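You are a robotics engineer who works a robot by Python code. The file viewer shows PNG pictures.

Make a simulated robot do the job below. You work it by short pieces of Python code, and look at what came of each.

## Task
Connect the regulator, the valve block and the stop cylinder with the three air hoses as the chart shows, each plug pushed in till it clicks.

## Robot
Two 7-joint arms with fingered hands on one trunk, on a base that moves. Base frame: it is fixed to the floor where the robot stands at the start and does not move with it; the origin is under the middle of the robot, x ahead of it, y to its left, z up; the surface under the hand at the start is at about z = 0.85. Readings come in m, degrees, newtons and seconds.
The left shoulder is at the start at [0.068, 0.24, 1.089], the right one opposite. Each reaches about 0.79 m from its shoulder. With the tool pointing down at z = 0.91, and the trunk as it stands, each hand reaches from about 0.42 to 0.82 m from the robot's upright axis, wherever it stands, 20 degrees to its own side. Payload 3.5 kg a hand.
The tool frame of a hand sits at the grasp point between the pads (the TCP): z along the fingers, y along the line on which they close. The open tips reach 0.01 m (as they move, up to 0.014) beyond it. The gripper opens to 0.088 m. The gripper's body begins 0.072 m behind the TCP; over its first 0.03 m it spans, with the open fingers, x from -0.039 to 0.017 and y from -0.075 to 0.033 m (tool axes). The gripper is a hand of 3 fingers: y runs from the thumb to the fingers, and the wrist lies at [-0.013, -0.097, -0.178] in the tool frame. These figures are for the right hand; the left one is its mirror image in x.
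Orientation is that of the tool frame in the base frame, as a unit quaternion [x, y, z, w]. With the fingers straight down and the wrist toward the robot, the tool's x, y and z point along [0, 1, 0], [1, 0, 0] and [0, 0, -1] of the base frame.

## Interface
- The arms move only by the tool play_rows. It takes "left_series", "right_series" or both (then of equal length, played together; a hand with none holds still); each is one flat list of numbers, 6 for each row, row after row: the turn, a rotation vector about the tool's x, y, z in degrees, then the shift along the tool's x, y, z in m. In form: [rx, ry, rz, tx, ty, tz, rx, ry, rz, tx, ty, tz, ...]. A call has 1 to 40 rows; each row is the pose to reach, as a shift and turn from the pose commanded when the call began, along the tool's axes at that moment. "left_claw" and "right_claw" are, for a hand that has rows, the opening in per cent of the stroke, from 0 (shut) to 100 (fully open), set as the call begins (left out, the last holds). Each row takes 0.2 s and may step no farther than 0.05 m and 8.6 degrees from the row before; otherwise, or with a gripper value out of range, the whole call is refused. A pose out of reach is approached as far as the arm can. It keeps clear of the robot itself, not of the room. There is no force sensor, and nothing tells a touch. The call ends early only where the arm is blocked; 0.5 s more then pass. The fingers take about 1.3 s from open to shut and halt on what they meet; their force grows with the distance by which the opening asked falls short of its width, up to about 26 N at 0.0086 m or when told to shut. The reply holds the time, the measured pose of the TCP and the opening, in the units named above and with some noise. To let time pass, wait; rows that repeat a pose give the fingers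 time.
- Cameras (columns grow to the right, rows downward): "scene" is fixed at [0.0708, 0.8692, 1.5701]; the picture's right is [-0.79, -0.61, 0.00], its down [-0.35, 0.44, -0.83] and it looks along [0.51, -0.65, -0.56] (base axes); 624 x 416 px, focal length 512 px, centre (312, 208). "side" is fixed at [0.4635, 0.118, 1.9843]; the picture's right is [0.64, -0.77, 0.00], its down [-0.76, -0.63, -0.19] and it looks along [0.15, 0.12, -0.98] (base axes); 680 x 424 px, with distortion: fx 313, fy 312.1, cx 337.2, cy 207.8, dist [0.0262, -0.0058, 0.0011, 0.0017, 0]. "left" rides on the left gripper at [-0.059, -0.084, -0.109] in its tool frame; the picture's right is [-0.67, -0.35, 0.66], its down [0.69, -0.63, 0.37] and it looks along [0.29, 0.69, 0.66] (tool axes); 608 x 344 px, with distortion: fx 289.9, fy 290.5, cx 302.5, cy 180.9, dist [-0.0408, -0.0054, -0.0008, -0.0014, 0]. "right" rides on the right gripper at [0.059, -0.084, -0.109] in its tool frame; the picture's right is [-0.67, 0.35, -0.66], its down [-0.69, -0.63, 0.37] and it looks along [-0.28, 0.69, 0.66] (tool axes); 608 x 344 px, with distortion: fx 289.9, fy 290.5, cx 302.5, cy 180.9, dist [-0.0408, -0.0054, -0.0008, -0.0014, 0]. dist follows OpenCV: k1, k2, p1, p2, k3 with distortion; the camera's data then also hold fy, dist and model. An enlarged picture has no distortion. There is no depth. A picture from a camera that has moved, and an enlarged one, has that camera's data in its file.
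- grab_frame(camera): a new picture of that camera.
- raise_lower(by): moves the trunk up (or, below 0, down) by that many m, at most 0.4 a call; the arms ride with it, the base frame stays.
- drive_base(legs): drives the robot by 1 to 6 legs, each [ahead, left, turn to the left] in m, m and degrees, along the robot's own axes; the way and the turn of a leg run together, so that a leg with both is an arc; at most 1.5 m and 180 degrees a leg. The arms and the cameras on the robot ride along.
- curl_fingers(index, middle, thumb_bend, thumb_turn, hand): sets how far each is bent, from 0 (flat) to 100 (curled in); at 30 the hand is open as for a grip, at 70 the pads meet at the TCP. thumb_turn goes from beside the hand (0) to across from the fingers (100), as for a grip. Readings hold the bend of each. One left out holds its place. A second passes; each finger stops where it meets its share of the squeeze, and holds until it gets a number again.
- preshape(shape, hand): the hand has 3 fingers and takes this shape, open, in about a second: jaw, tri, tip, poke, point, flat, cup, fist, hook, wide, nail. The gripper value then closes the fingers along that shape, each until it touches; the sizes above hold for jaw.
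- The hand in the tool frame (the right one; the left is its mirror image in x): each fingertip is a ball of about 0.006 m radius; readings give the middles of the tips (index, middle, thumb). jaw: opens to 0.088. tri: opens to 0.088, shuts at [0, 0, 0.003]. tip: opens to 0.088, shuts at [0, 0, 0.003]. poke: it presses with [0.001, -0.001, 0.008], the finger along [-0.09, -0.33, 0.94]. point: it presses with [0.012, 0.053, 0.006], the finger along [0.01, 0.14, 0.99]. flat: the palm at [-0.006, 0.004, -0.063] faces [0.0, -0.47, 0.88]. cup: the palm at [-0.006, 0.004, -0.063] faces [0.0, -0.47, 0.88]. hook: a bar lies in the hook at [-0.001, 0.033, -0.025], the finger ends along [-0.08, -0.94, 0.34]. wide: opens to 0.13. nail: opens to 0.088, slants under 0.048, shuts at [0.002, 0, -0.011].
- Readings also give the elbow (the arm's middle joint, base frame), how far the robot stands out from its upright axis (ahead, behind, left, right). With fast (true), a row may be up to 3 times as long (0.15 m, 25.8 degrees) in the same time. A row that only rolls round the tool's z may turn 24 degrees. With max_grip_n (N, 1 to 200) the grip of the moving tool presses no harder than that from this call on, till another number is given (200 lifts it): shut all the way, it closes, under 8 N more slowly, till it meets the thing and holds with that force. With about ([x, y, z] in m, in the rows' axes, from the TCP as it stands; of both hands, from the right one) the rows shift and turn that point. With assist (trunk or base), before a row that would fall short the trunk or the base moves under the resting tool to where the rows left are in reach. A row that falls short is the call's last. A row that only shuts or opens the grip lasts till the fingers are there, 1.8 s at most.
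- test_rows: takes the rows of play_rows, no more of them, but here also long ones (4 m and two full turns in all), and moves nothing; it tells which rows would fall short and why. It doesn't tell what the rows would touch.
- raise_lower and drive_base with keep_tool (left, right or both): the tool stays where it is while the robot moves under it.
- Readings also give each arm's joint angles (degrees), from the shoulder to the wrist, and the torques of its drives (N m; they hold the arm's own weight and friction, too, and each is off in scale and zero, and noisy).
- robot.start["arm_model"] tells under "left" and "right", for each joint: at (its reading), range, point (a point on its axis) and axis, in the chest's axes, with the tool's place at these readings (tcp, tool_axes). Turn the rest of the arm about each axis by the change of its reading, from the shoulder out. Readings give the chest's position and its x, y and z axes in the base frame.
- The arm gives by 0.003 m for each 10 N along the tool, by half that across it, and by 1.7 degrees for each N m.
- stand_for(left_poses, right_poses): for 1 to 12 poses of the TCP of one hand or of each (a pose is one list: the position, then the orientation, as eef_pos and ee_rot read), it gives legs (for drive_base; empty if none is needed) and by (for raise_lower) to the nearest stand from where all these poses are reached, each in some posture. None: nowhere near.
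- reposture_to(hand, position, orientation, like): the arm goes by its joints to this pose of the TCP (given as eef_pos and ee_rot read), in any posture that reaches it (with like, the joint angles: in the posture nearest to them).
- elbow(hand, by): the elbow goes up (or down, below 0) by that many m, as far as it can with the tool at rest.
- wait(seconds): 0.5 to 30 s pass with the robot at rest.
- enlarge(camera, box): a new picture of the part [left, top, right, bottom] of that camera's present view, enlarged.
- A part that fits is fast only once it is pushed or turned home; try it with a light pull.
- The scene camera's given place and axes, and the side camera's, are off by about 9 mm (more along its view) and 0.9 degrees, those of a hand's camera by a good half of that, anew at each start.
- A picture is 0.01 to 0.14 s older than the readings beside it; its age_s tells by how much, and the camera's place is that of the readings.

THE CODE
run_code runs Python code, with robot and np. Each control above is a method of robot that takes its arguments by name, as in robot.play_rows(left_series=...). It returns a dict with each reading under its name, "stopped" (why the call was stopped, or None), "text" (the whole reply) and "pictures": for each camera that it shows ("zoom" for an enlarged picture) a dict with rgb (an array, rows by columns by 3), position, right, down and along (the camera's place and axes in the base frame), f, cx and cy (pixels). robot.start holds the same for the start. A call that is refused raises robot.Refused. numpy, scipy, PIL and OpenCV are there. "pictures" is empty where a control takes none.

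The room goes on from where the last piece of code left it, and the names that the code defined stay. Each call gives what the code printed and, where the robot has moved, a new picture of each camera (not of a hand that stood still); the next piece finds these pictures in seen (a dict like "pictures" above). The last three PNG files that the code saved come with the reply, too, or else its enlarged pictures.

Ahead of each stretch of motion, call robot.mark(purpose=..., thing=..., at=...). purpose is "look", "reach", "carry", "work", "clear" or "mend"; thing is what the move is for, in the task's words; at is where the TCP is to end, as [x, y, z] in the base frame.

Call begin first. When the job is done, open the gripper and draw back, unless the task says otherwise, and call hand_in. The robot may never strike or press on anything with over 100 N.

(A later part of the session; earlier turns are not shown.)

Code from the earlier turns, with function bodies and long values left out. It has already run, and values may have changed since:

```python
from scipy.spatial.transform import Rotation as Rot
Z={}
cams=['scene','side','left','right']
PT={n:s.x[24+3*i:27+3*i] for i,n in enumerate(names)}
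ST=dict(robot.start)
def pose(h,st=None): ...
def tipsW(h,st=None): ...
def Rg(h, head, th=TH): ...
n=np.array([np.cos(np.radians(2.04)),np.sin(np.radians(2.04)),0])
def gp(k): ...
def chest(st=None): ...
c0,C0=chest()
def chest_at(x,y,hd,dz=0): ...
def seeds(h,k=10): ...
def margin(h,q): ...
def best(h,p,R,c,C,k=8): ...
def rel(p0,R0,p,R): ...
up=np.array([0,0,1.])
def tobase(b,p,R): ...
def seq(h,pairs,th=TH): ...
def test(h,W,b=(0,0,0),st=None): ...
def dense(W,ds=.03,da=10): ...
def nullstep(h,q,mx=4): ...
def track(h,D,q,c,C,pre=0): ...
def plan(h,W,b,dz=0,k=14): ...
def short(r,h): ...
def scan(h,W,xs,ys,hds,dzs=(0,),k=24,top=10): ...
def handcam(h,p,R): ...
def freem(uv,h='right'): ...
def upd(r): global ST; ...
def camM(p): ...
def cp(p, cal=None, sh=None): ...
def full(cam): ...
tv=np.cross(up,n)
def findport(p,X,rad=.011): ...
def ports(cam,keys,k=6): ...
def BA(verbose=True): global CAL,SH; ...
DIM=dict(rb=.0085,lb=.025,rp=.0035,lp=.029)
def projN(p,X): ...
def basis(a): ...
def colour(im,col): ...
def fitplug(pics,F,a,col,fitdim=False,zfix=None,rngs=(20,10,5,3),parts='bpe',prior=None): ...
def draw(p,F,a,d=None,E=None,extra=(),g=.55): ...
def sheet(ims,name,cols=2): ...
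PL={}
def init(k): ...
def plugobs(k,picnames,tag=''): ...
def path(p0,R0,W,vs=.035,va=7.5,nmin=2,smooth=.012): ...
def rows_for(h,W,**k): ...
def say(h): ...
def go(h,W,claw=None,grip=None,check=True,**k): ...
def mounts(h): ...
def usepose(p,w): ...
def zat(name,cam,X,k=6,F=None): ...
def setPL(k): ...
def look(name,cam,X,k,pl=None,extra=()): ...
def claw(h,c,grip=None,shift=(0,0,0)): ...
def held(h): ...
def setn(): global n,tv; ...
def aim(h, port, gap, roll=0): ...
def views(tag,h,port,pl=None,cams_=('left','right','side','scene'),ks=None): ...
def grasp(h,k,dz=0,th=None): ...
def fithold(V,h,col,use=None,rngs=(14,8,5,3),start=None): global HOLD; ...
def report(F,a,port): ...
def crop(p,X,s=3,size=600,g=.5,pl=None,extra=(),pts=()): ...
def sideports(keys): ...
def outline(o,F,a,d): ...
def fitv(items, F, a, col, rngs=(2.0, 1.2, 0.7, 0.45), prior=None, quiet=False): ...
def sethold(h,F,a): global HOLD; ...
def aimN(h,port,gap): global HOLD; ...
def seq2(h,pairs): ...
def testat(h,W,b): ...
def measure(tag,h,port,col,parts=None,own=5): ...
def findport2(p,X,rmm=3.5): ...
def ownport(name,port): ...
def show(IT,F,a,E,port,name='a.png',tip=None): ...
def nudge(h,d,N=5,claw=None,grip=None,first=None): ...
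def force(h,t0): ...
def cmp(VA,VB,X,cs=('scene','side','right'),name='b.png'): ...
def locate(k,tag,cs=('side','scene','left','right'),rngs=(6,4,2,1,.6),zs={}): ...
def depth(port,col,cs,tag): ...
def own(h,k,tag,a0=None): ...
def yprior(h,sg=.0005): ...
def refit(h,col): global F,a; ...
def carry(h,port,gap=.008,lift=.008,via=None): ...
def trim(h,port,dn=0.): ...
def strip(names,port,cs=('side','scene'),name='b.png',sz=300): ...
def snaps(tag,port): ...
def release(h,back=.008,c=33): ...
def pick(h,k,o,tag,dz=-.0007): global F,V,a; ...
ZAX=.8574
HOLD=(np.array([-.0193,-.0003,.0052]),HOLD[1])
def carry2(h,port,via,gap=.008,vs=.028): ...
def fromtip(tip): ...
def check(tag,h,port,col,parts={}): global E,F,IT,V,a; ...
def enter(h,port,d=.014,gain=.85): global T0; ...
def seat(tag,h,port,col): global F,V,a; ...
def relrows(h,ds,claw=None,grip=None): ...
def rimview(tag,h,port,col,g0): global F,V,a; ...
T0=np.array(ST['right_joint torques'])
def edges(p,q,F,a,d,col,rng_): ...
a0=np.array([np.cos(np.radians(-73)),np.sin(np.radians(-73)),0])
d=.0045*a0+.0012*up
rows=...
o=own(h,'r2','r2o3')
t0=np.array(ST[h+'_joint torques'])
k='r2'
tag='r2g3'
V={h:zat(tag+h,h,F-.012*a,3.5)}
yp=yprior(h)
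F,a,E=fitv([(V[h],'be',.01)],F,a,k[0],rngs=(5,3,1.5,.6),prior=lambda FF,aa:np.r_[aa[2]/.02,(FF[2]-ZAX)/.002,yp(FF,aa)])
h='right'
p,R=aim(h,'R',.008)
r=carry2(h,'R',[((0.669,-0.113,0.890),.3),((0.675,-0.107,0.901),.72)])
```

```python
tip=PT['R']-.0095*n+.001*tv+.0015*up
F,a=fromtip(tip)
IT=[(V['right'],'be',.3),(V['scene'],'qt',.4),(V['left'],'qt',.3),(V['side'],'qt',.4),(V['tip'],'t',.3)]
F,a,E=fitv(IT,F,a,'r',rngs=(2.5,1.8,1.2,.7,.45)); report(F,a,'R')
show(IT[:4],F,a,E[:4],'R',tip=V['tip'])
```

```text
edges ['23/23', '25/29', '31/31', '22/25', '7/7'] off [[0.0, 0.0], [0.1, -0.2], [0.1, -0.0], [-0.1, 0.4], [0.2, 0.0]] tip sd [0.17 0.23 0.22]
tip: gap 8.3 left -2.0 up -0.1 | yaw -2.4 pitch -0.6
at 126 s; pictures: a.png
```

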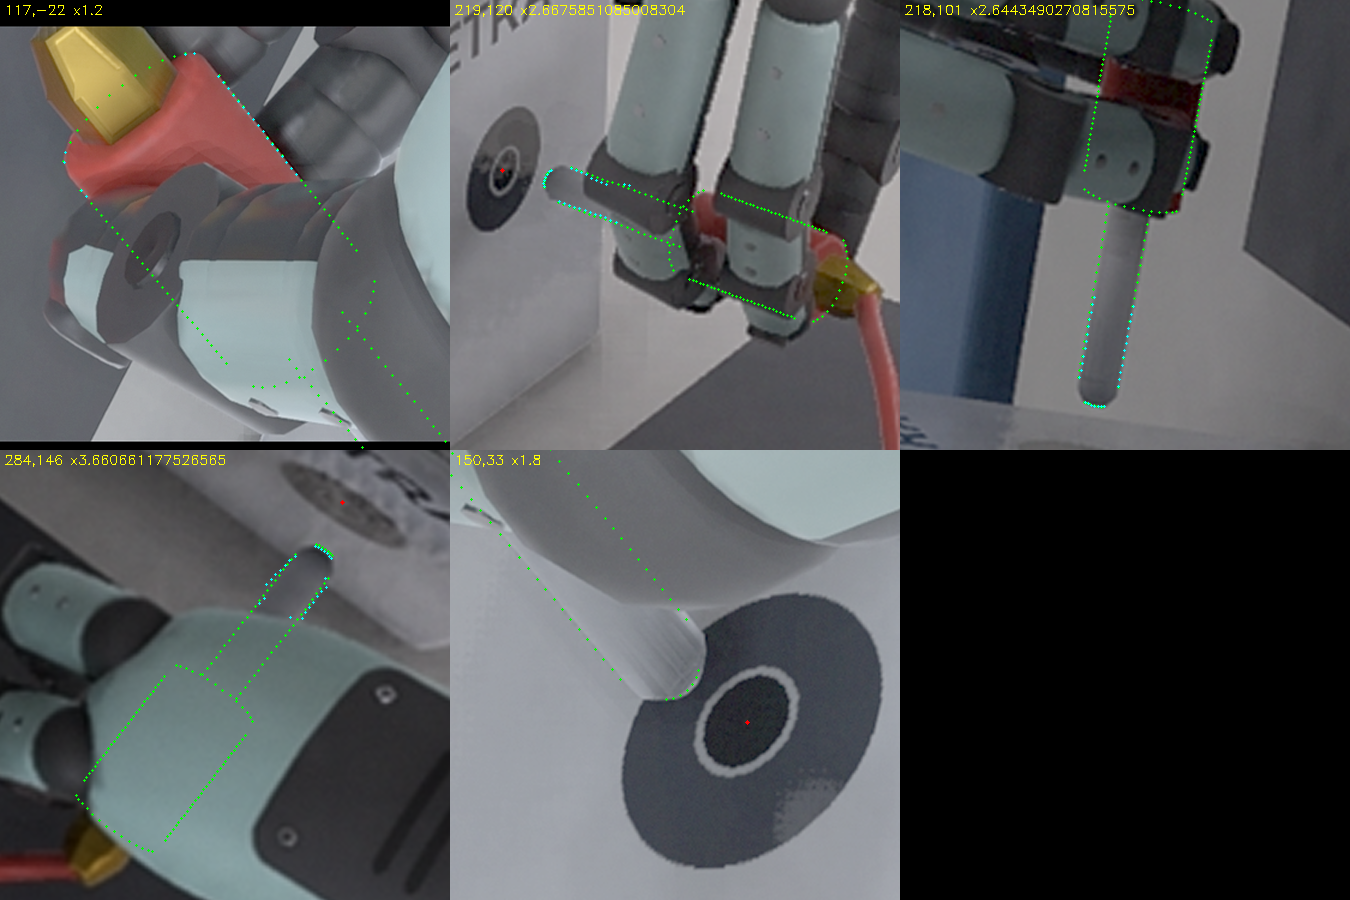

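```python
h='right'; sethold(h,F,a); p,R=pose(h)
robot.mark(purpose='work',thing='red plug into RETRACT',at=list(map(float,p+.038*n)))
def enter2(h,port,d=.014,gain=.9):
    global T0
    p,R=pose(h); dR=Rot.from_rotvec(np.cross(a,n)*gain); tip=F+DIM['lp']*a
    t=p+dR.apply(tip-p)-PT[port]; off=-gain*((t@tv)*tv+t[2]*up); T0=np.array(ST[h+'_joint torques']); rows=[]
    print('turn',np.degrees(dR.as_rotvec()),'off',off*1e3)
    rv=list(map(float,np.degrees(R.inv().apply(dR.as_rotvec()))))
    for x in(.0002,.001,.003,.006,.0095,.0125,.014): rows+=rv+list(map(float,R.inv().apply(off+x*d/.014*n)))
    upd(robot.play_rows(**{h+'_series':rows})); say(h); print('  moved',(pose(h)[0]-p)@n*1e3,'force',force(h,T0))
enter2(h,'R')
F,a=held(h); V={c:zat('R2'+c,c,F+.01*a,6) for c in('scene','left','side')}; V[h]=zat('R2'+h,h,F-.012*a,5); V['tip']=zat('R2tip',h,PT['R']-.004*n,4.5)
IT=[(V['right'],'be',1.),(V['scene'],'q',.4),(V['left'],'pq',.3),(V['side'],'q',.4)]
sheet([draw(V[c],F,a) for c in('tip','scene','left','side')],'a.png'); report(F,a,'R')
```

```text
turn [ 0.0228 -0.5726  2.1911] off [-0.0069  0.1733 -0.3403]
right t 128.3 pos [ 0.7242 -0.1005  0.9036] open 0.0104 q [  68.   61.  -37.   66.  142. -106.  -48.] tips [[0.0062, 0.011, 0.0028], [-0.0105, 0.0096, 0.0028], [0.0011, -0.0112, 0.0025]]
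  moved 14.732116716569081 force [ 0.2  1.1 -0.3]
tip: gap -6.5 left 0.0 up 0.5 | yaw -0.6 pitch 0.1
at 128 s; pictures: scene, right, side, a.png
```

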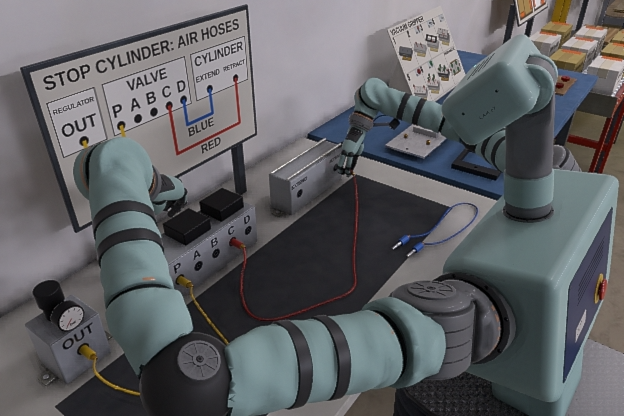

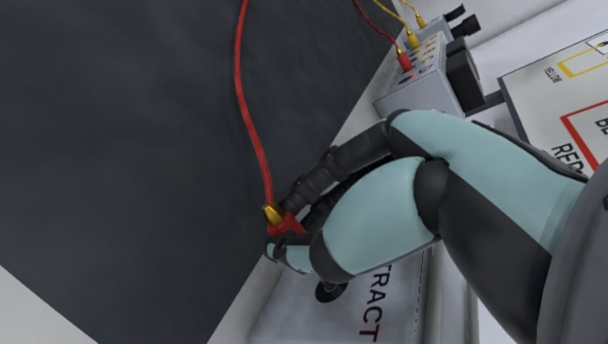

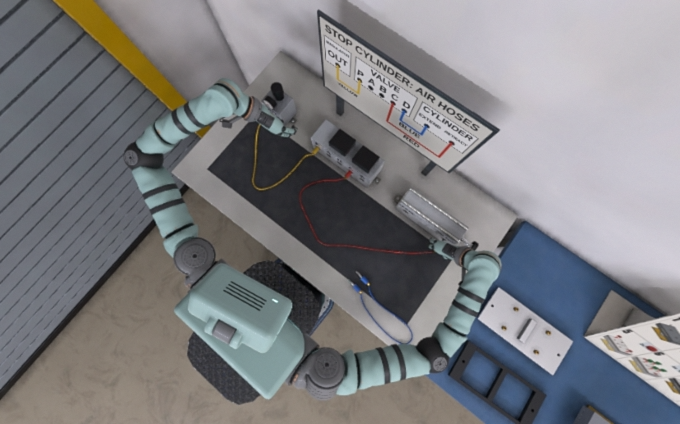

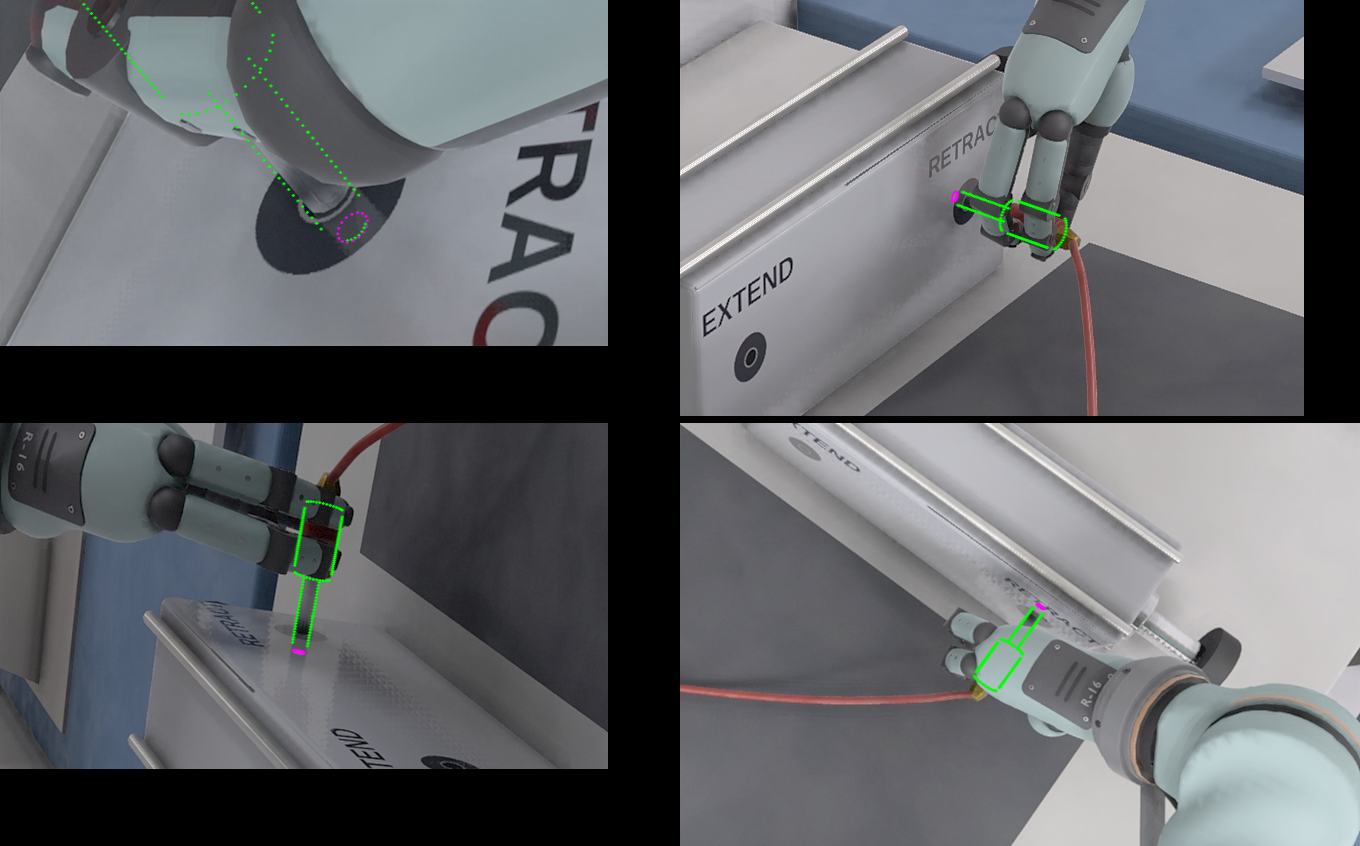

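```python
h='right'
nudge(h,.0155*n-.0002*up,N=5); print('total force',force(h,T0))
rimview('R3',h,'R','r',.0095)
```

```text
right t 129.6 pos [ 0.738  -0.1003  0.904 ] open 0.0108 q [  71.   58.  -38.   59.  142. -109.  -50.] tips [[0.0062, 0.011, 0.0028], [-0.0105, 0.0096, 0.0028], [0.0016, -0.0106, 0.0019]]
  moved n/left/up mm [13.8 -0.3  0.4] force n/left/up [11.6  0.4 -0.9]
total force [11.8  1.4 -1.1]
A 4.3 0.0109; B 3.6 0.0109; C none; D 3.1 0.0109; E 3.2 0.0107; 
edges ['18/18', '13/14', '1/1'] off [[-0.1, -0.0], [-0.1, 0.1], [-0.0, 0.0]] tip sd [0.3  0.84 0.65]
gap 11.7
tip: gap -18.0 left -0.1 up -0.6 | yaw -0.3 pitch -0.8
edges ['26/26'] off [[0.0, -0.0]] tip sd [0.21 0.51 0.46]
own-camera shift [ 0.5  1.4 -0.7]
reading [[2.9, 11.9, 0.6], [19.6, 11.5, 2.4], [8.7, -9.4, 2.0]]
own cam [[2.5, 10.4, 1.3], [19.1, 10.0, 3.2], [8.2, -10.9, 2.7]]
at 130 s; pictures: scene, right, side, a.png
```

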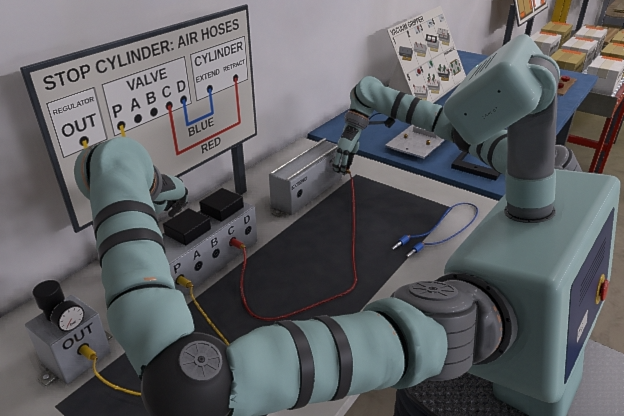

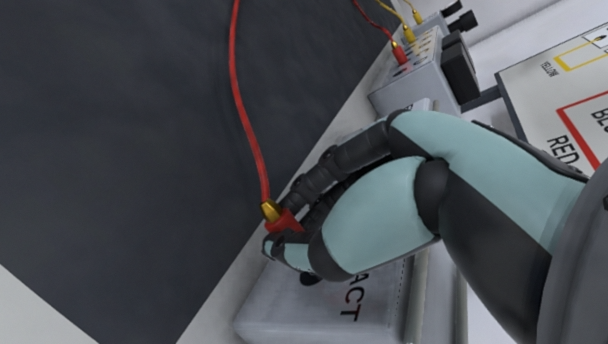

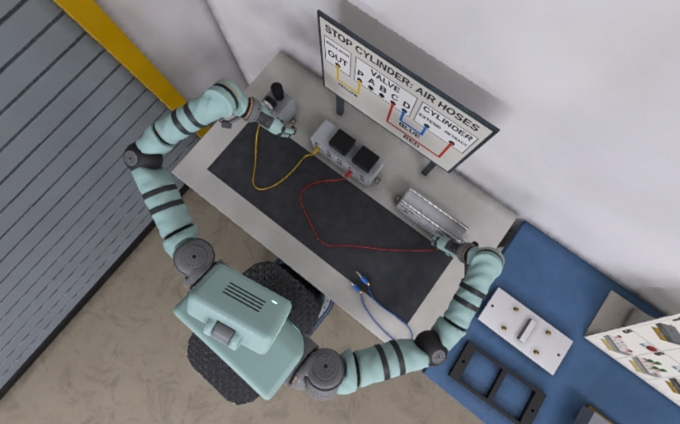

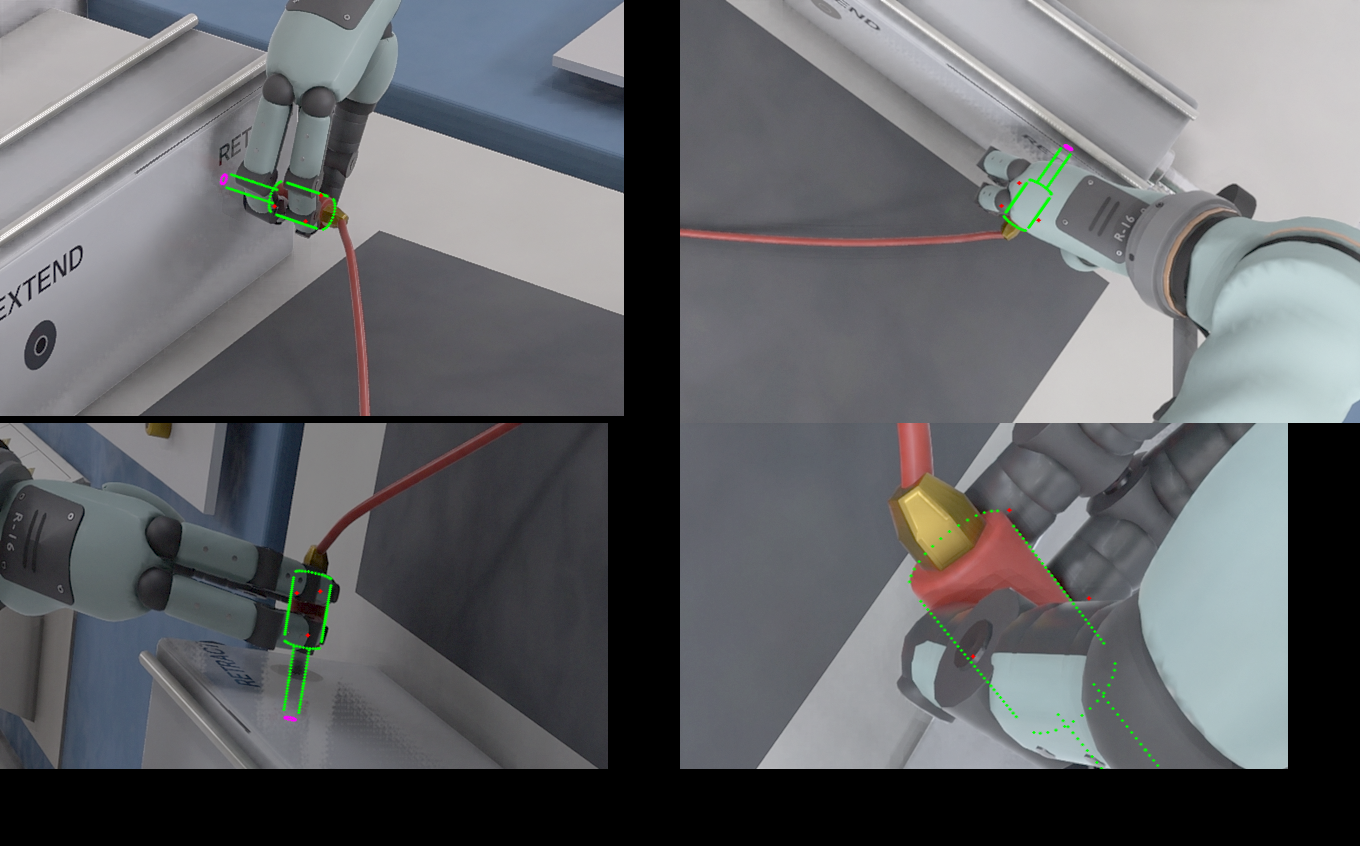

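```python
h='right'
relrows(h,[(-2,0,0),(-3,0,0),(-7,0,-.6),(-11,0,-1.1),(-12,0,-1.2)],claw=28)
print(force(h,T0))
rimview('R4',h,'R','r',.0117)
```

```text
right t 130.8 pos [ 0.7276 -0.1002  0.8999] open 0.0252 q [  68.   60.  -37.   64.  142. -107.  -49.] tips [[0.0058, 0.0182, 0.0034], [-0.0094, 0.0183, 0.0023], [-0.0002, -0.0201, 0.0036]]
[-1.4  0.2  0.6]
A 3.6 0.011; B 3.3 0.0109; C none; D 2.4 0.0109; E 1.6 0.0108; 
edges ['34/36', '11/15', '0/0'] off [[-0.1, -0.1], [0.0, 0.1], [0.0, 0.0]] tip sd [0.35 0.76 0.47]
gap 11.5
tip: gap -18.2 left -0.2 up 0.3 | yaw 0.2 pitch 1.1
edges ['21/21'] off [[-0.0, -0.0]] tip sd [0.43 0.81 0.82]
own-camera shift [-0.4  0.3 -0.5]
reading [[-7.6, 20.2, -3.2], [7.3, 21.2, -0.4], [0.7, -17.7, -2.7]]
own cam [[-7.2, 19.9, -2.8], [7.8, 20.9, 0.0], [1.1, -18.0, -2.2]]
at 131 s; pictures: scene, right, side, a.png
```

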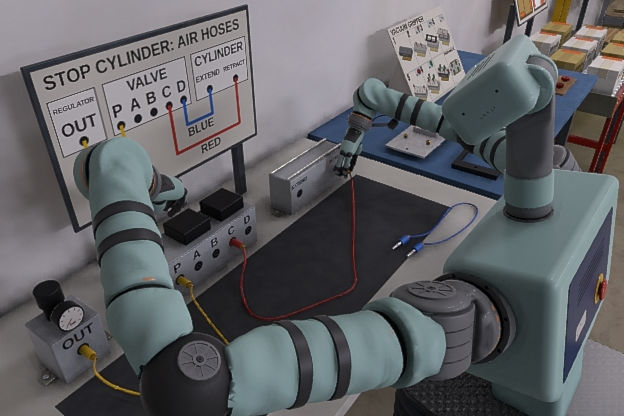

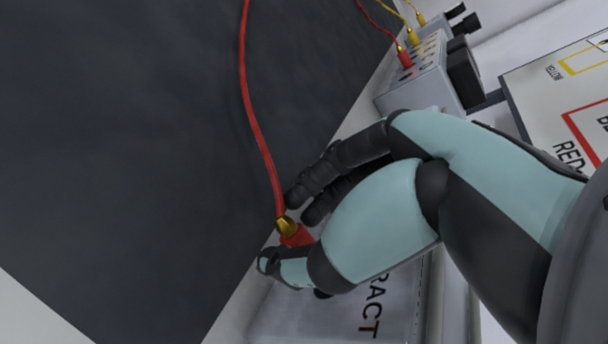

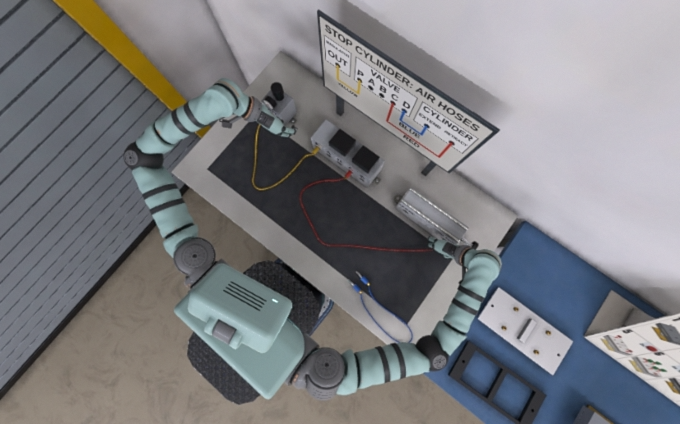

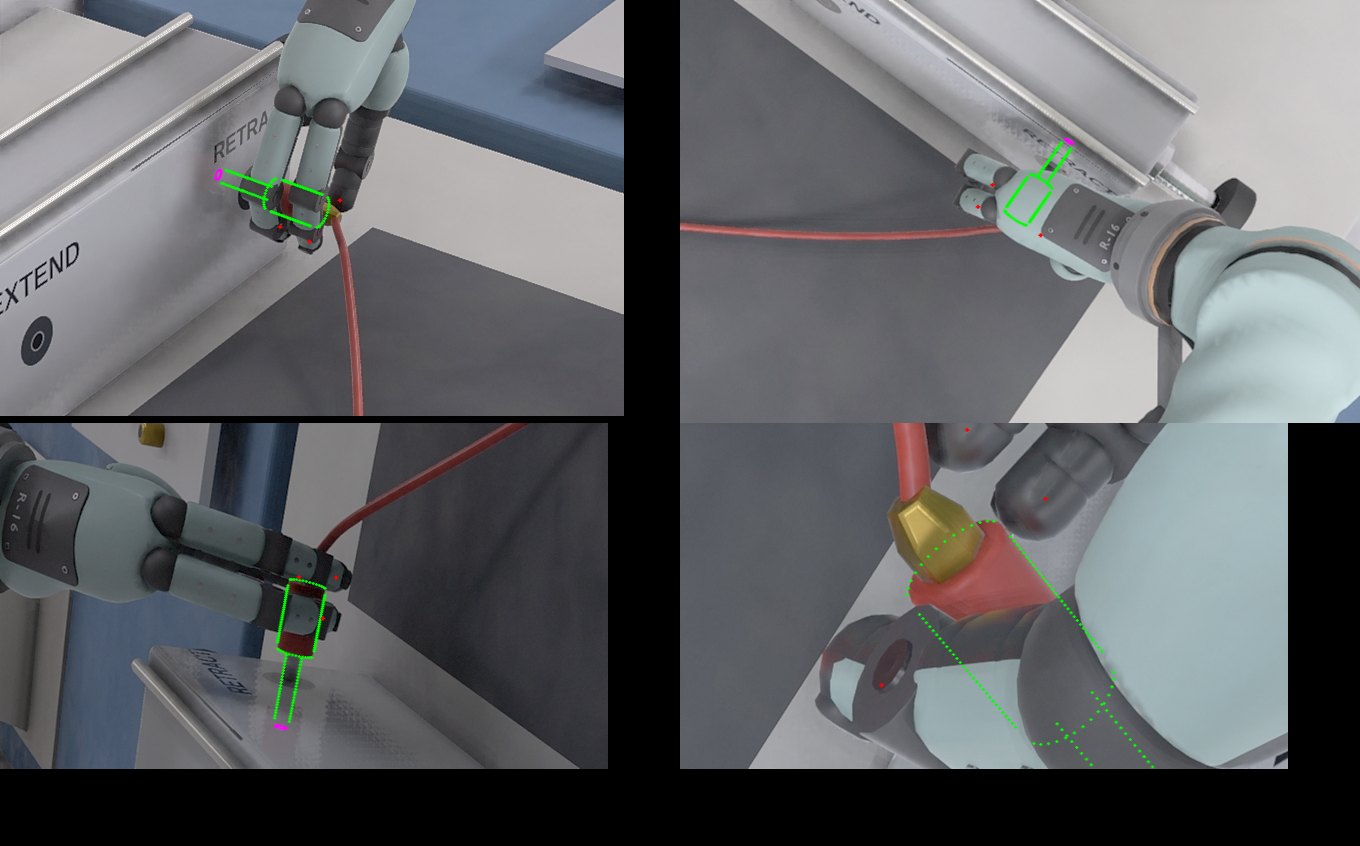

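```python
h='right'
nudge(h,-.0024*n+.0016*up-.0008*tv,N=2); T0=np.array(ST[h+'_joint torques']); claw(h,0,grip=14); print(force(h,T0))
rimview('R5',h,'R','r',.0115)
```

```text
right t 131.5 pos [ 0.7249 -0.1013  0.9036] open 0.0241 q [  68.   61.  -37.   65.  142. -107.  -48.] tips [[0.005, 0.0193, 0.0038], [-0.0094, 0.0183, 0.0023], [-0.0002, -0.0201, 0.0036]]
  moved n/left/up mm [-2.7 -1.   3.7] force n/left/up [ 0.3  0.4 -0.4]
right t 132.8 pos [ 0.7256 -0.1002  0.9031] open 0.0055 q [  68.   61.  -37.   65.  142. -107.  -48.] tips [[0.005, 0.0064, 0.0038], [-0.0091, 0.009, 0.003], [0.0011, -0.0131, 0.0032]]
[ 1.7 -2.2 -0.7]
A 3.8 0.011; B 3.5 0.0109; C none; D 2.9 0.0109; E 2.0 0.0108; 
edges ['44/44', '14/14', '0/0'] off [[0.0, -0.0], [0.0, -0.1], [0.0, 0.0]] tip sd [0.37 0.79 0.55]
gap 12.1
tip: gap -17.6 left -0.8 up -0.0 | yaw -1.0 pitch -0.4
edges ['11/13'] off [[-0.0, 0.0]] tip sd [0.49 0.61 0.69]
own-camera shift [ 0.7 -0.6 -1.5]
reading [[-7.5, 8.0, -1.4], [6.2, 11.4, 0.9], [-2.5, -11.2, -0.4]]
own cam [[-8.2, 8.6, 0.1], [5.5, 12.0, 2.4], [-3.2, -10.7, 1.1]]
at 133 s; pictures: scene, right, side, a.png
```

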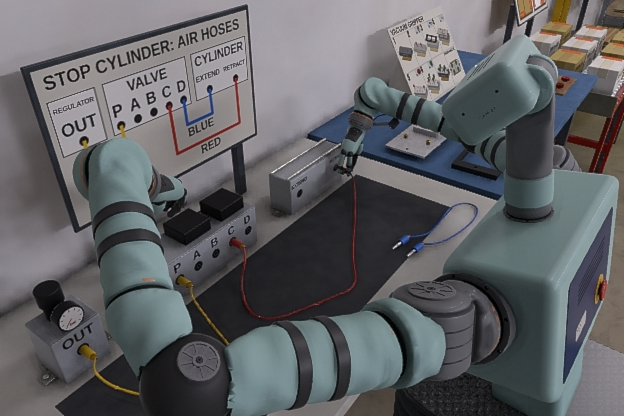

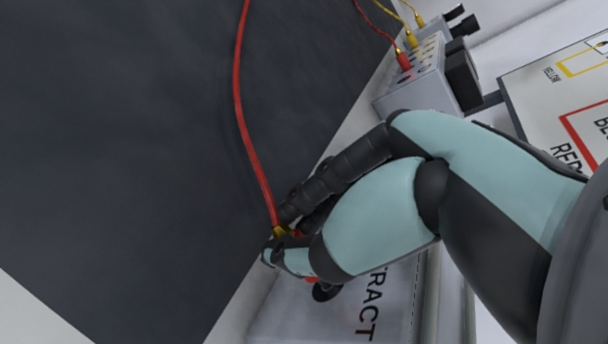

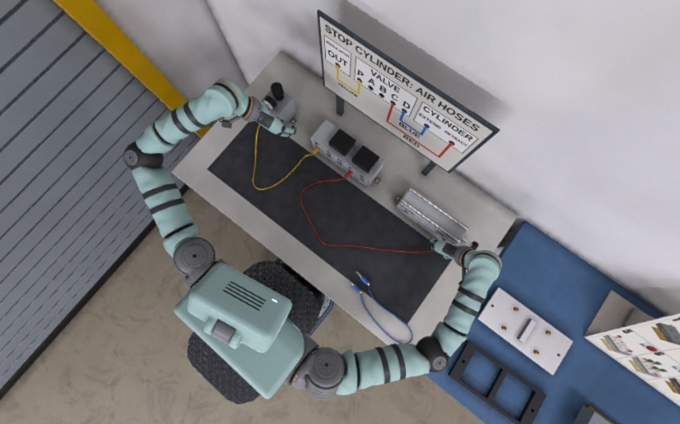

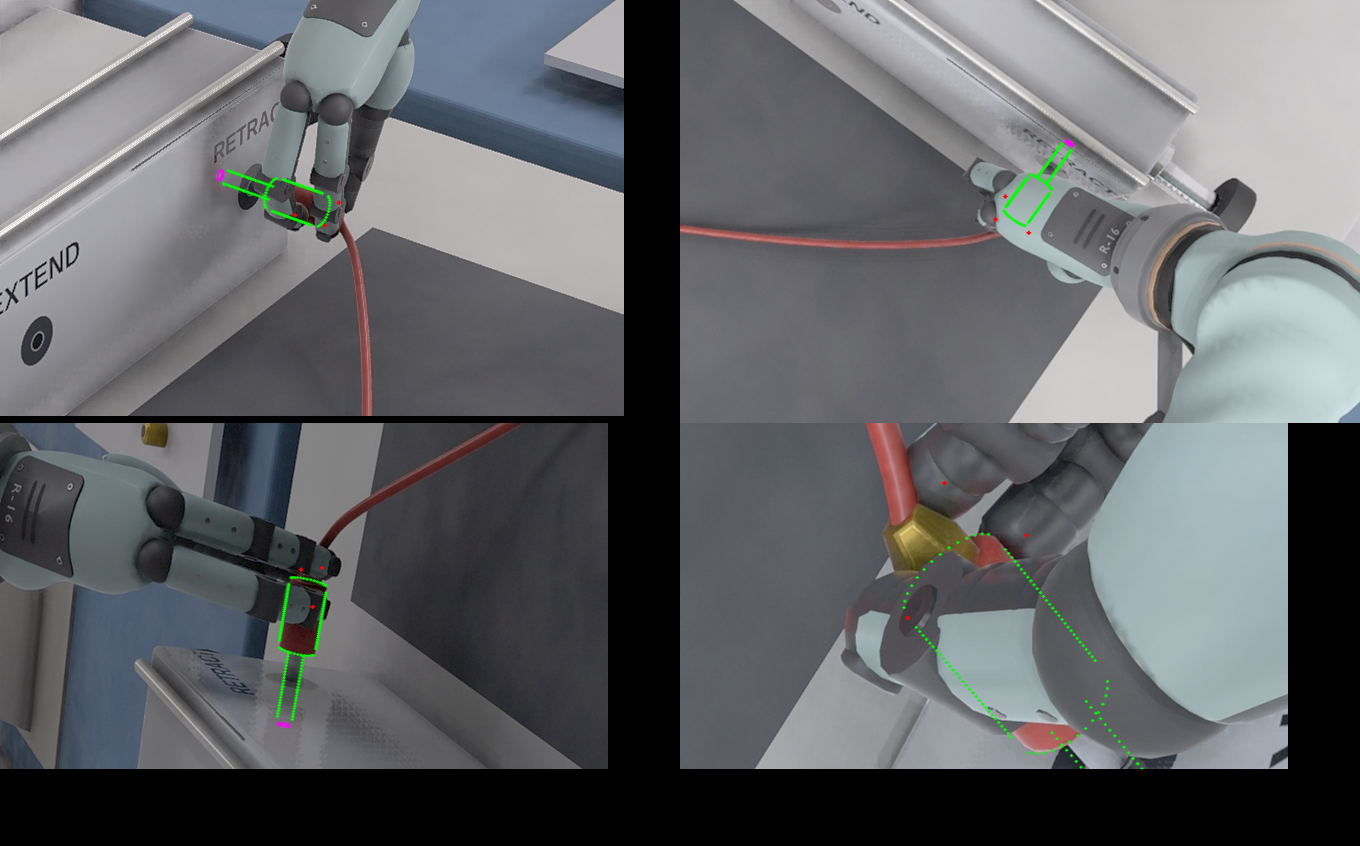

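```python
h='right'
nudge(h,.0175*n,N=8); print('total',force(h,T0))
rimview('R6',h,'R','r',.002)
```

```text
right t 134.7 pos [ 0.7383 -0.1013  0.9047] open 0.0034 q [  71.   58.  -38.   58.  142. -110.  -50.] tips [[0.0068, 0.0074, 0.0056], [-0.0078, 0.0093, 0.0031], [0.0057, -0.0097, 0.0019]]
  moved n/left/up mm [12.6 -1.6  1.6] force n/left/up [15.4  0.4 -2.8]
total [17.2 -1.9 -3.5]
A 3.6 0.0109; B 3.6 0.0108; C none; D 3.1 0.0109; E 2.5 0.0107; 
edges ['40/41', '18/18', '0/0'] off [[-0.0, -0.0], [0.0, 0.0], [0.0, 0.0]] tip sd [0.39 0.8  0.48]
gap 2.9
tip: gap -26.8 left -0.0 up 0.2 | yaw 0.3 pitch 0.5
edges ['15/16'] off [[-0.0, -0.0]] tip sd [0.55 0.51 0.83]
own-camera shift [-0.7 -0.4 -0.8]
reading [[-5.7, 7.8, -1.2], [8.4, 10.5, 2.9], [-4.0, -9.3, 2.6]]
own cam [[-5.0, 8.2, -0.4], [9.1, 10.9, 3.7], [-3.3, -8.9, 3.4]]
at 135 s; pictures: scene, right, side, a.png
```

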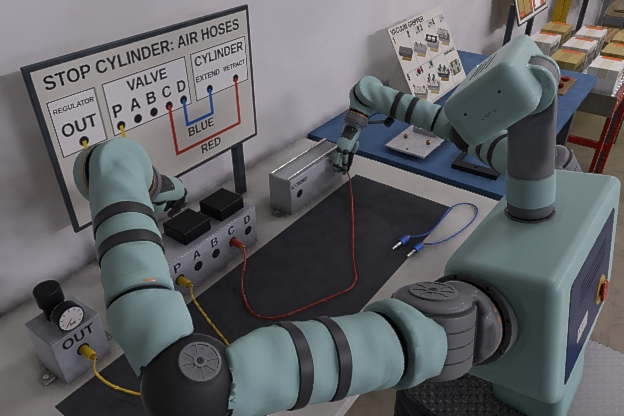

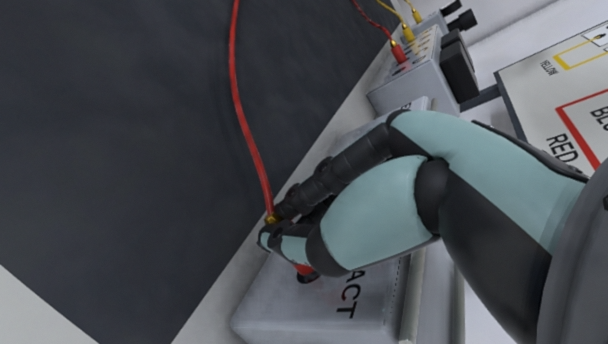

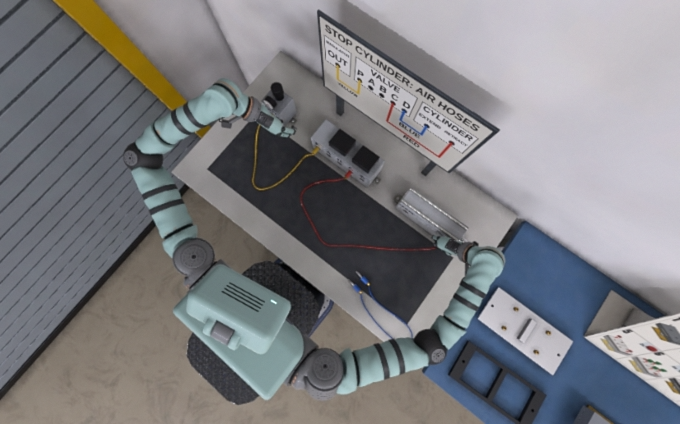

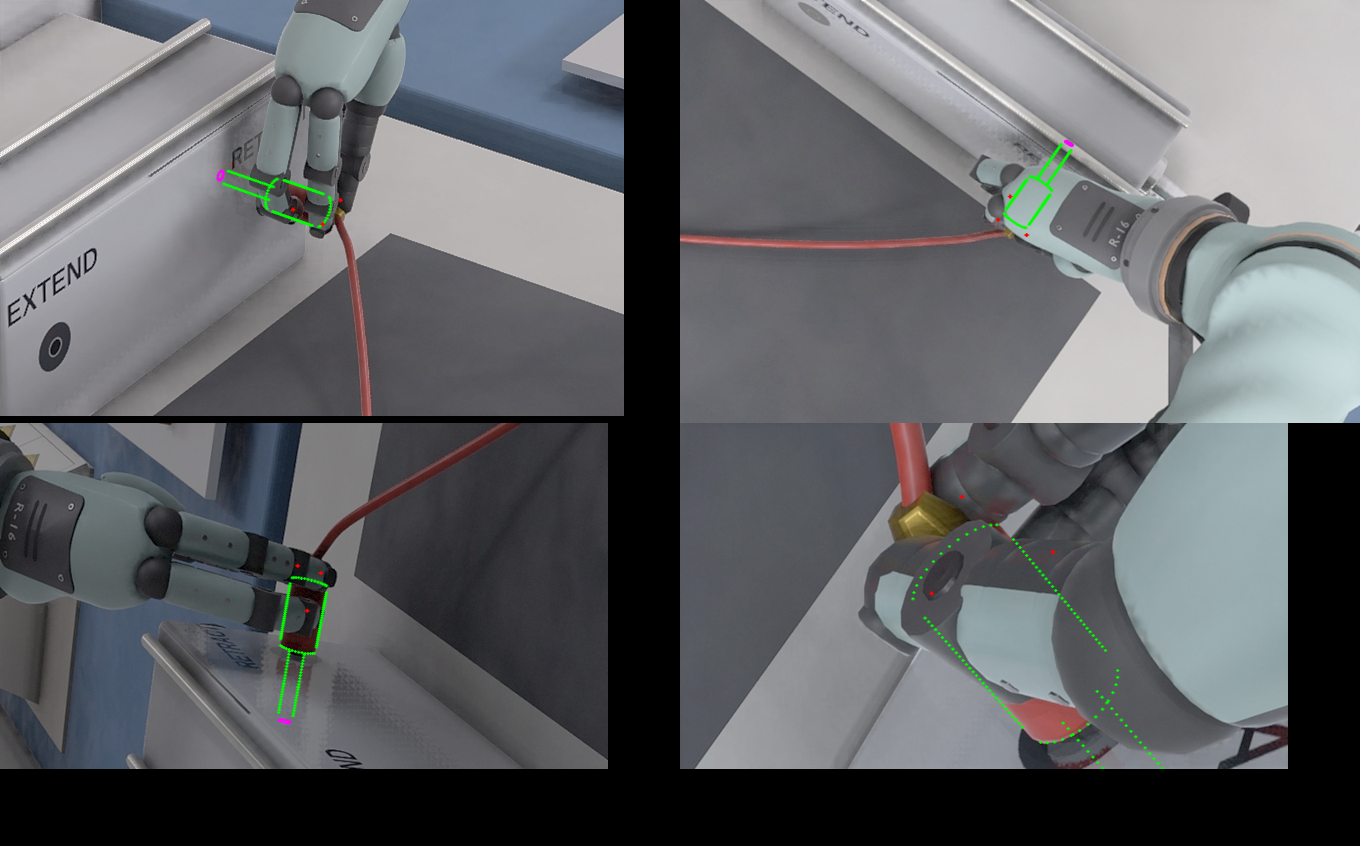

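```python
h='right'
nudge(h,.0065*n-.0007*up,N=4); print('total',force(h,T0))
rimview('R7',h,'R','r',.001)
```

```text
right t 135.7 pos [ 0.7438 -0.1021  0.9043] open 0.0035 q [  72.   56.  -38.   55.  142. -110.  -51.] tips [[0.0068, 0.0074, 0.0056], [-0.0078, 0.0093, 0.0031], [0.007, -0.0087, 0.0009]]
  moved n/left/up mm [ 5.5 -1.  -0.4] force n/left/up [ 7.9 -1.2 -1.6]
total [25.3 -3.4 -5.2]
A 1.8 0.0109; B 1.7 0.0109; C none; D 1.5 0.0109; E 1.4 0.0108; 
edges ['23/23', '17/17', '0/0'] off [[0.0, -0.0], [0.0, -0.0], [0.0, 0.0]] tip sd [0.47 0.82 0.52]
gap 1.6
tip: gap -28.1 left -0.1 up 0.4 | yaw 0.1 pitch 0.8
edges ['15/15'] off [[-0.0, 0.0]] tip sd [0.43 0.44 0.72]
own-camera shift [ 1.5 -1.6 -0.6]
reading [[-1.5, 6.7, -1.5], [12.5, 9.4, 2.6], [-1.3, -9.5, 3.1]]
own cam [[-3.0, 8.3, -0.9], [11.1, 11.1, 3.2], [-2.7, -7.8, 3.7]]
at 136 s; pictures: scene, right, side, a.png
```

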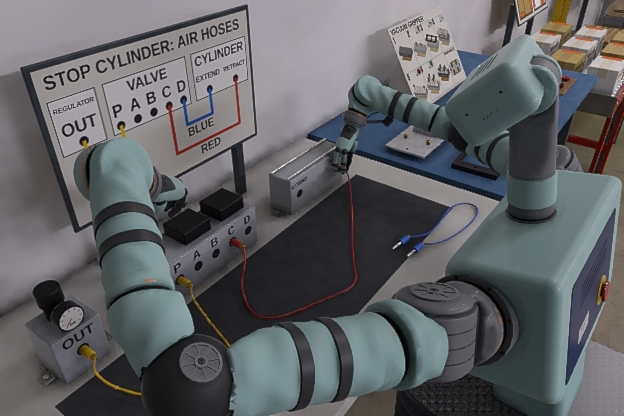

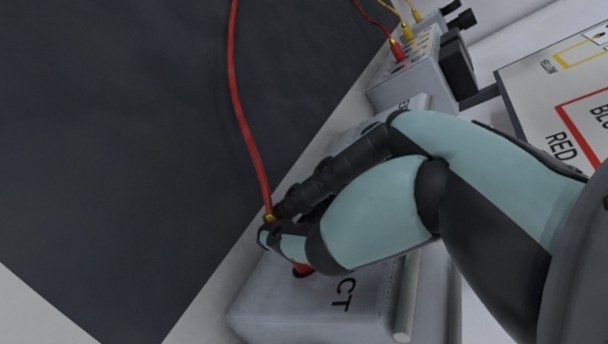

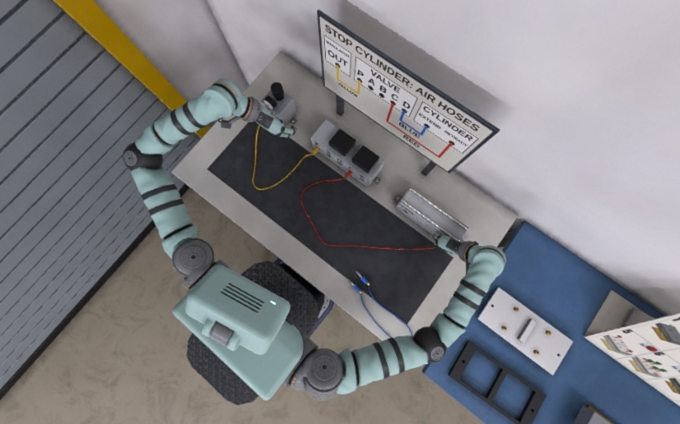

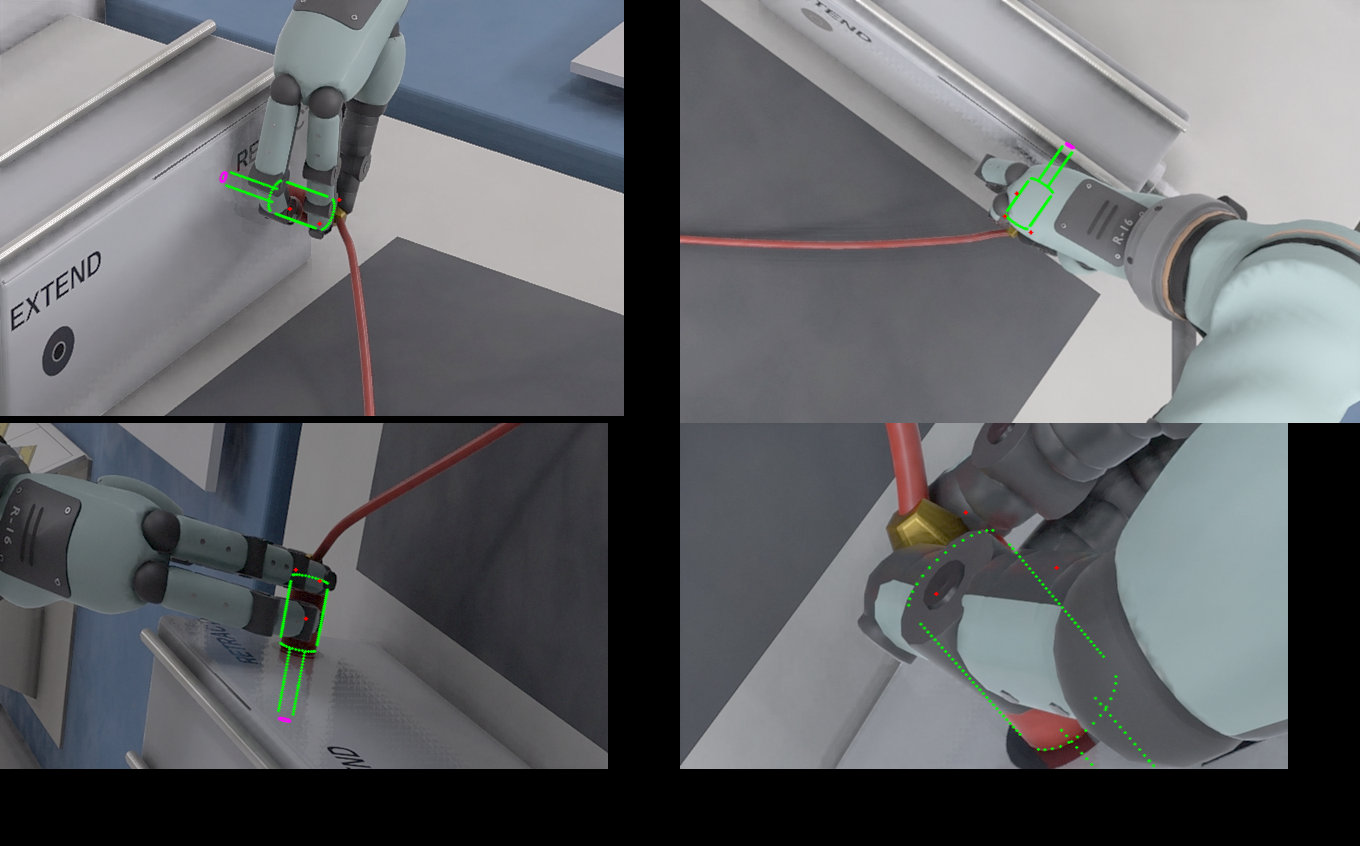

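```python
ims=[]
for t in('R5','R6','R7'):
    p=Z[t+'left']; q=cp(p); k=q['f']/np.linalg.norm(q['position']-PT['R'])/1e3
    ring=[PT['R']+.0075*(np.cos(u)*tv+np.sin(u)*up) for u in np.linspace(0,2*np.pi,24,endpoint=False)]
    ims.append(crop(p,PT['R']-.008*n,12/k,size=450,extra=ring,g=.5))
p=zat('R7port','right',PT['R']-.003*n,6)
for t,p in(('R6',Z['R6right']),('R7',Z['R7right']),('R7p',p)):
    q=cp(p); k=q['f']/np.linalg.norm(q['position']-PT['R'])/1e3
    ims.append(crop(p,PT['R']-.003*n,14/k,size=450,g=.5))
sheet(ims,'a.png',3)
```

```text
at 136 s; pictures: a.png
```

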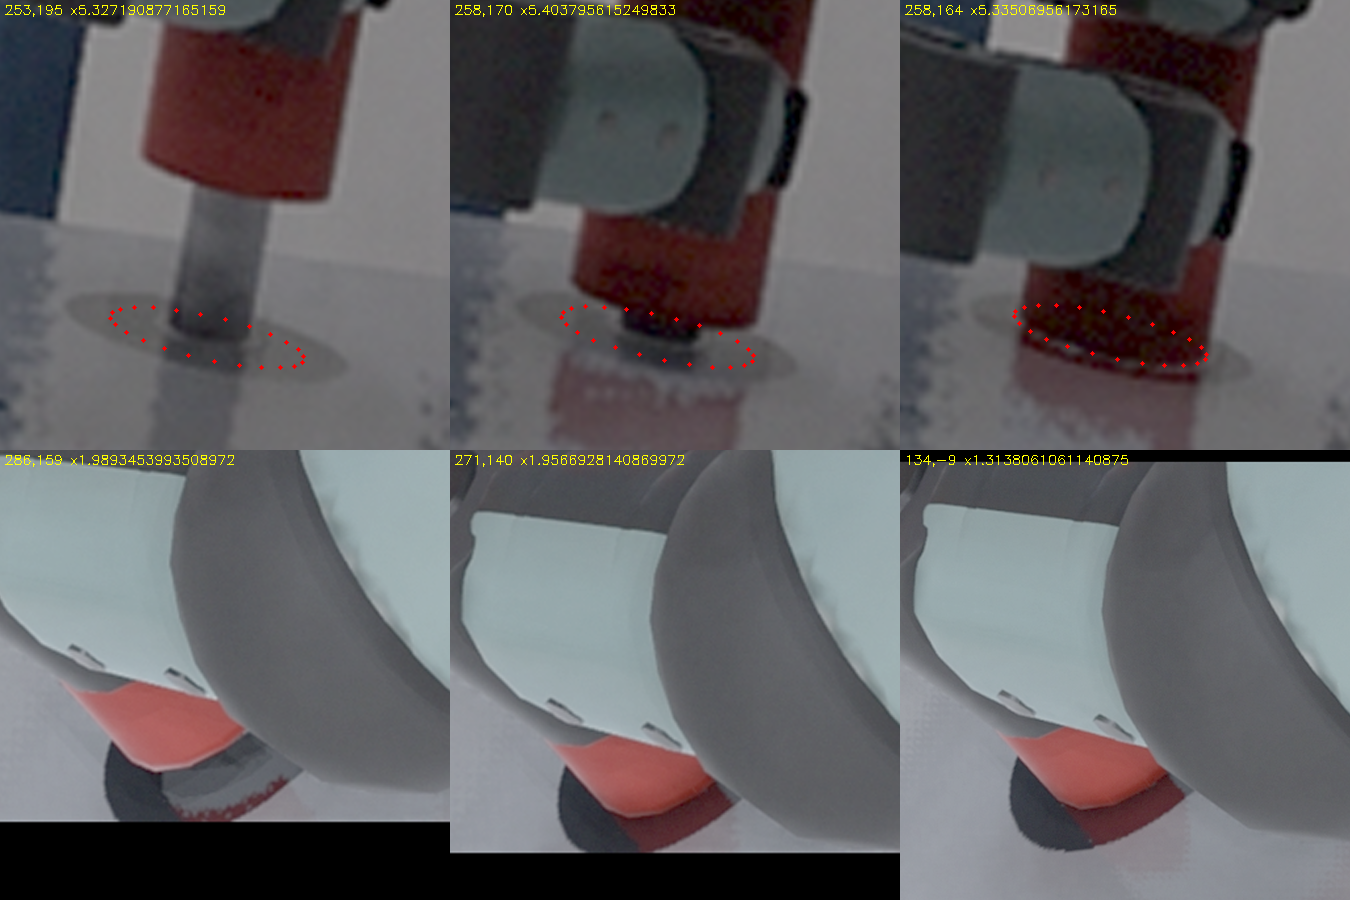

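```python
print(c0,C0, ST['robot x, y, heading'], chest())
print(PL['b1'],PL['b2'])
qL=np.array(ST['left_joint angles']); pL,RL=pose('left'); print(qL,pL)
x0,y0,h0=ST['robot x, y, heading']
for order in ([('b1','E'),('b2','D')],[('b1','D'),('b2','E')]):
    W=seq2('left',order); print(order)
    for x in (.07,.10,.13):
        for y in (.0,.05,.10,.15,.206):
            c,C=chest_at(x,y,0)
            D=dense([(pL+[x-x0,y-y0,0],RL)]+W)
            Q,bad=track('left',D,qL,c,C)
            print(x,y,'bad %.4f'%bad,len(Q),len(D),'margin %.0f'%min(margin('left',q) for q in Q),'elbow min %.0f max %.0f'%(Q[:,3].min(),Q[:,3].max()))
```

```text
[0.0348 0.0005 1.0939] [[ 0.9783  0.      0.2074]
 [-0.0003  1.      0.0014]
 [-0.2074 -0.0014  0.9783]] [0.133, 0.2066, -0.1] (array([0.1629, 0.2071, 1.0931]), array([[ 0.9787, -0.0042,  0.2054],
       [ 0.0039,  1.    ,  0.0018],
       [-0.2054, -0.001 ,  0.9787]]))
(array([0.4862, 0.0292, 0.8576]), array([ 0.1037,  0.9946, -0.0006])) (array([0.4471, 0.0327, 0.8574]), array([ 0.103 ,  0.9947, -0.0002]))
[ 88.5  91.1 -53.   95.3 147.4 -76.2 -52.4] [0.6805 0.5033 1.1098]
[('b1', 'E'), ('b2', 'D')]
0.07 0.0 bad 0.0002 62 62 margin 8 elbow min 20 max 136
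0.07 0.05 bad 0.0067 31 63 margin 10 elbow min 17 max 134
0.07 0.1 bad 0.0194 33 65 margin 2 elbow min 4 max 131
0.07 0.15 bad 0.0164 33 66 margin 2 elbow min 4 max 129
0.07 0.206 bad 0.0210 34 68 margin 2 elbow min 4 max 128
0.1 0.0 bad 0.0002 62 62 margin 3 elbow min 49 max 141
0.1 0.05 bad 0.0002 64 64 margin 7 elbow min 43 max 137
0.1 0.1 bad 0.0002 65 65 margin 9 elbow min 31 max 135
0.1 0.15 bad 0.0089 34 66 margin 11 elbow min 19 max 133
0.1 0.206 bad 0.0136 35 68 margin 14 elbow min 19 max 130
0.13 0.0 bad 0.0120 10 63 margin 2 elbow min 96 max 142
0.13 0.05 bad 0.0043 46 64 margin 2 elbow min 59 max 141
0.13 0.1 bad 0.0002 65 65 margin 5 elbow min 52 max 138
0.13 0.15 bad 0.0002 67 67 margin 8 elbow min 41 max 136
0.13 0.206 bad 0.0040 36 68 margin 11 elbow min 15 max 133
[('b1', 'D'), ('b2', 'E')]
0.07 0.0 bad 0.0002 64 64 margin 8 elbow min 20 max 136
0.07 0.05 bad 0.0066 63 65 margin 10 elbow min 17 max 134
0.07 0.1 bad 0.0192 65 67 margin 2 elbow min 4 max 131
0.07 0.15 bad 0.0163 65 68 margin 2 elbow min 4 max 129
0.07 0.206 bad 0.0209 66 70 margin 2 elbow min 4 max 128
0.1 0.0 bad 0.0002 64 64 margin 4 elbow min 49 max 140
0.1 0.05 bad 0.0002 66 66 margin 7 elbow min 43 max 137
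0.1 0.1 bad 0.0002 67 67 margin 9 elbow min 31 max 135
0.1 0.15 bad 0.0089 66 68 margin 11 elbow min 19 max 133
0.1 0.206 bad 0.0135 67 70 margin 14 elbow min 19 max 130
0.13 0.0 bad 0.0120 10 65 margin 2 elbow min 96 max 142
0.13 0.05 bad 0.0049 50 66 margin 2 elbow min 68 max 141
0.13 0.1 bad 0.0002 67 67 margin 4 elbow min 52 max 138
0.13 0.15 bad 0.0002 69 69 margin 8 elbow min 41 max 136
0.13 0.206 bad 0.0040 68 70 margin 11 elbow min 15 max 133
at 136 s; pictures: none, as the robot has not moved
```

```python
W=seq2('left',[('b1','D'),('b2','E')])
for b in [(.10,.06,0),(.10,.10,0),(.115,.09,0),(.115,.12,0),(.13,.12,0),(.13,.15,0)]:
    W0=[(np.array([b[0]+.48,b[1]+.10,1.03]),Rg('left',45,15))]
    print(b,testat('left',W0+W,b))
# OUT press from the present stand
for th in (6,12,18,25,32):
    R=Rg('left',2.28,th); X=PT['O']-.027*n+.003*up
    print(th,short(test('left',[(X-.02*n+.05*up,R),(X,R),(X+.009*n,R)]),'left'))
```

```text
(0.1, 0.06, 0) ok
(0.1, 0.1, 0) ok
(0.115, 0.09, 0) ok
(0.115, 0.12, 0) ok
(0.13, 0.12, 0) ok
(0.13, 0.15, 0) ok
6 ok
12 ok
18 ok
25 ok
32 ok
at 136 s; pictures: scene, side
```

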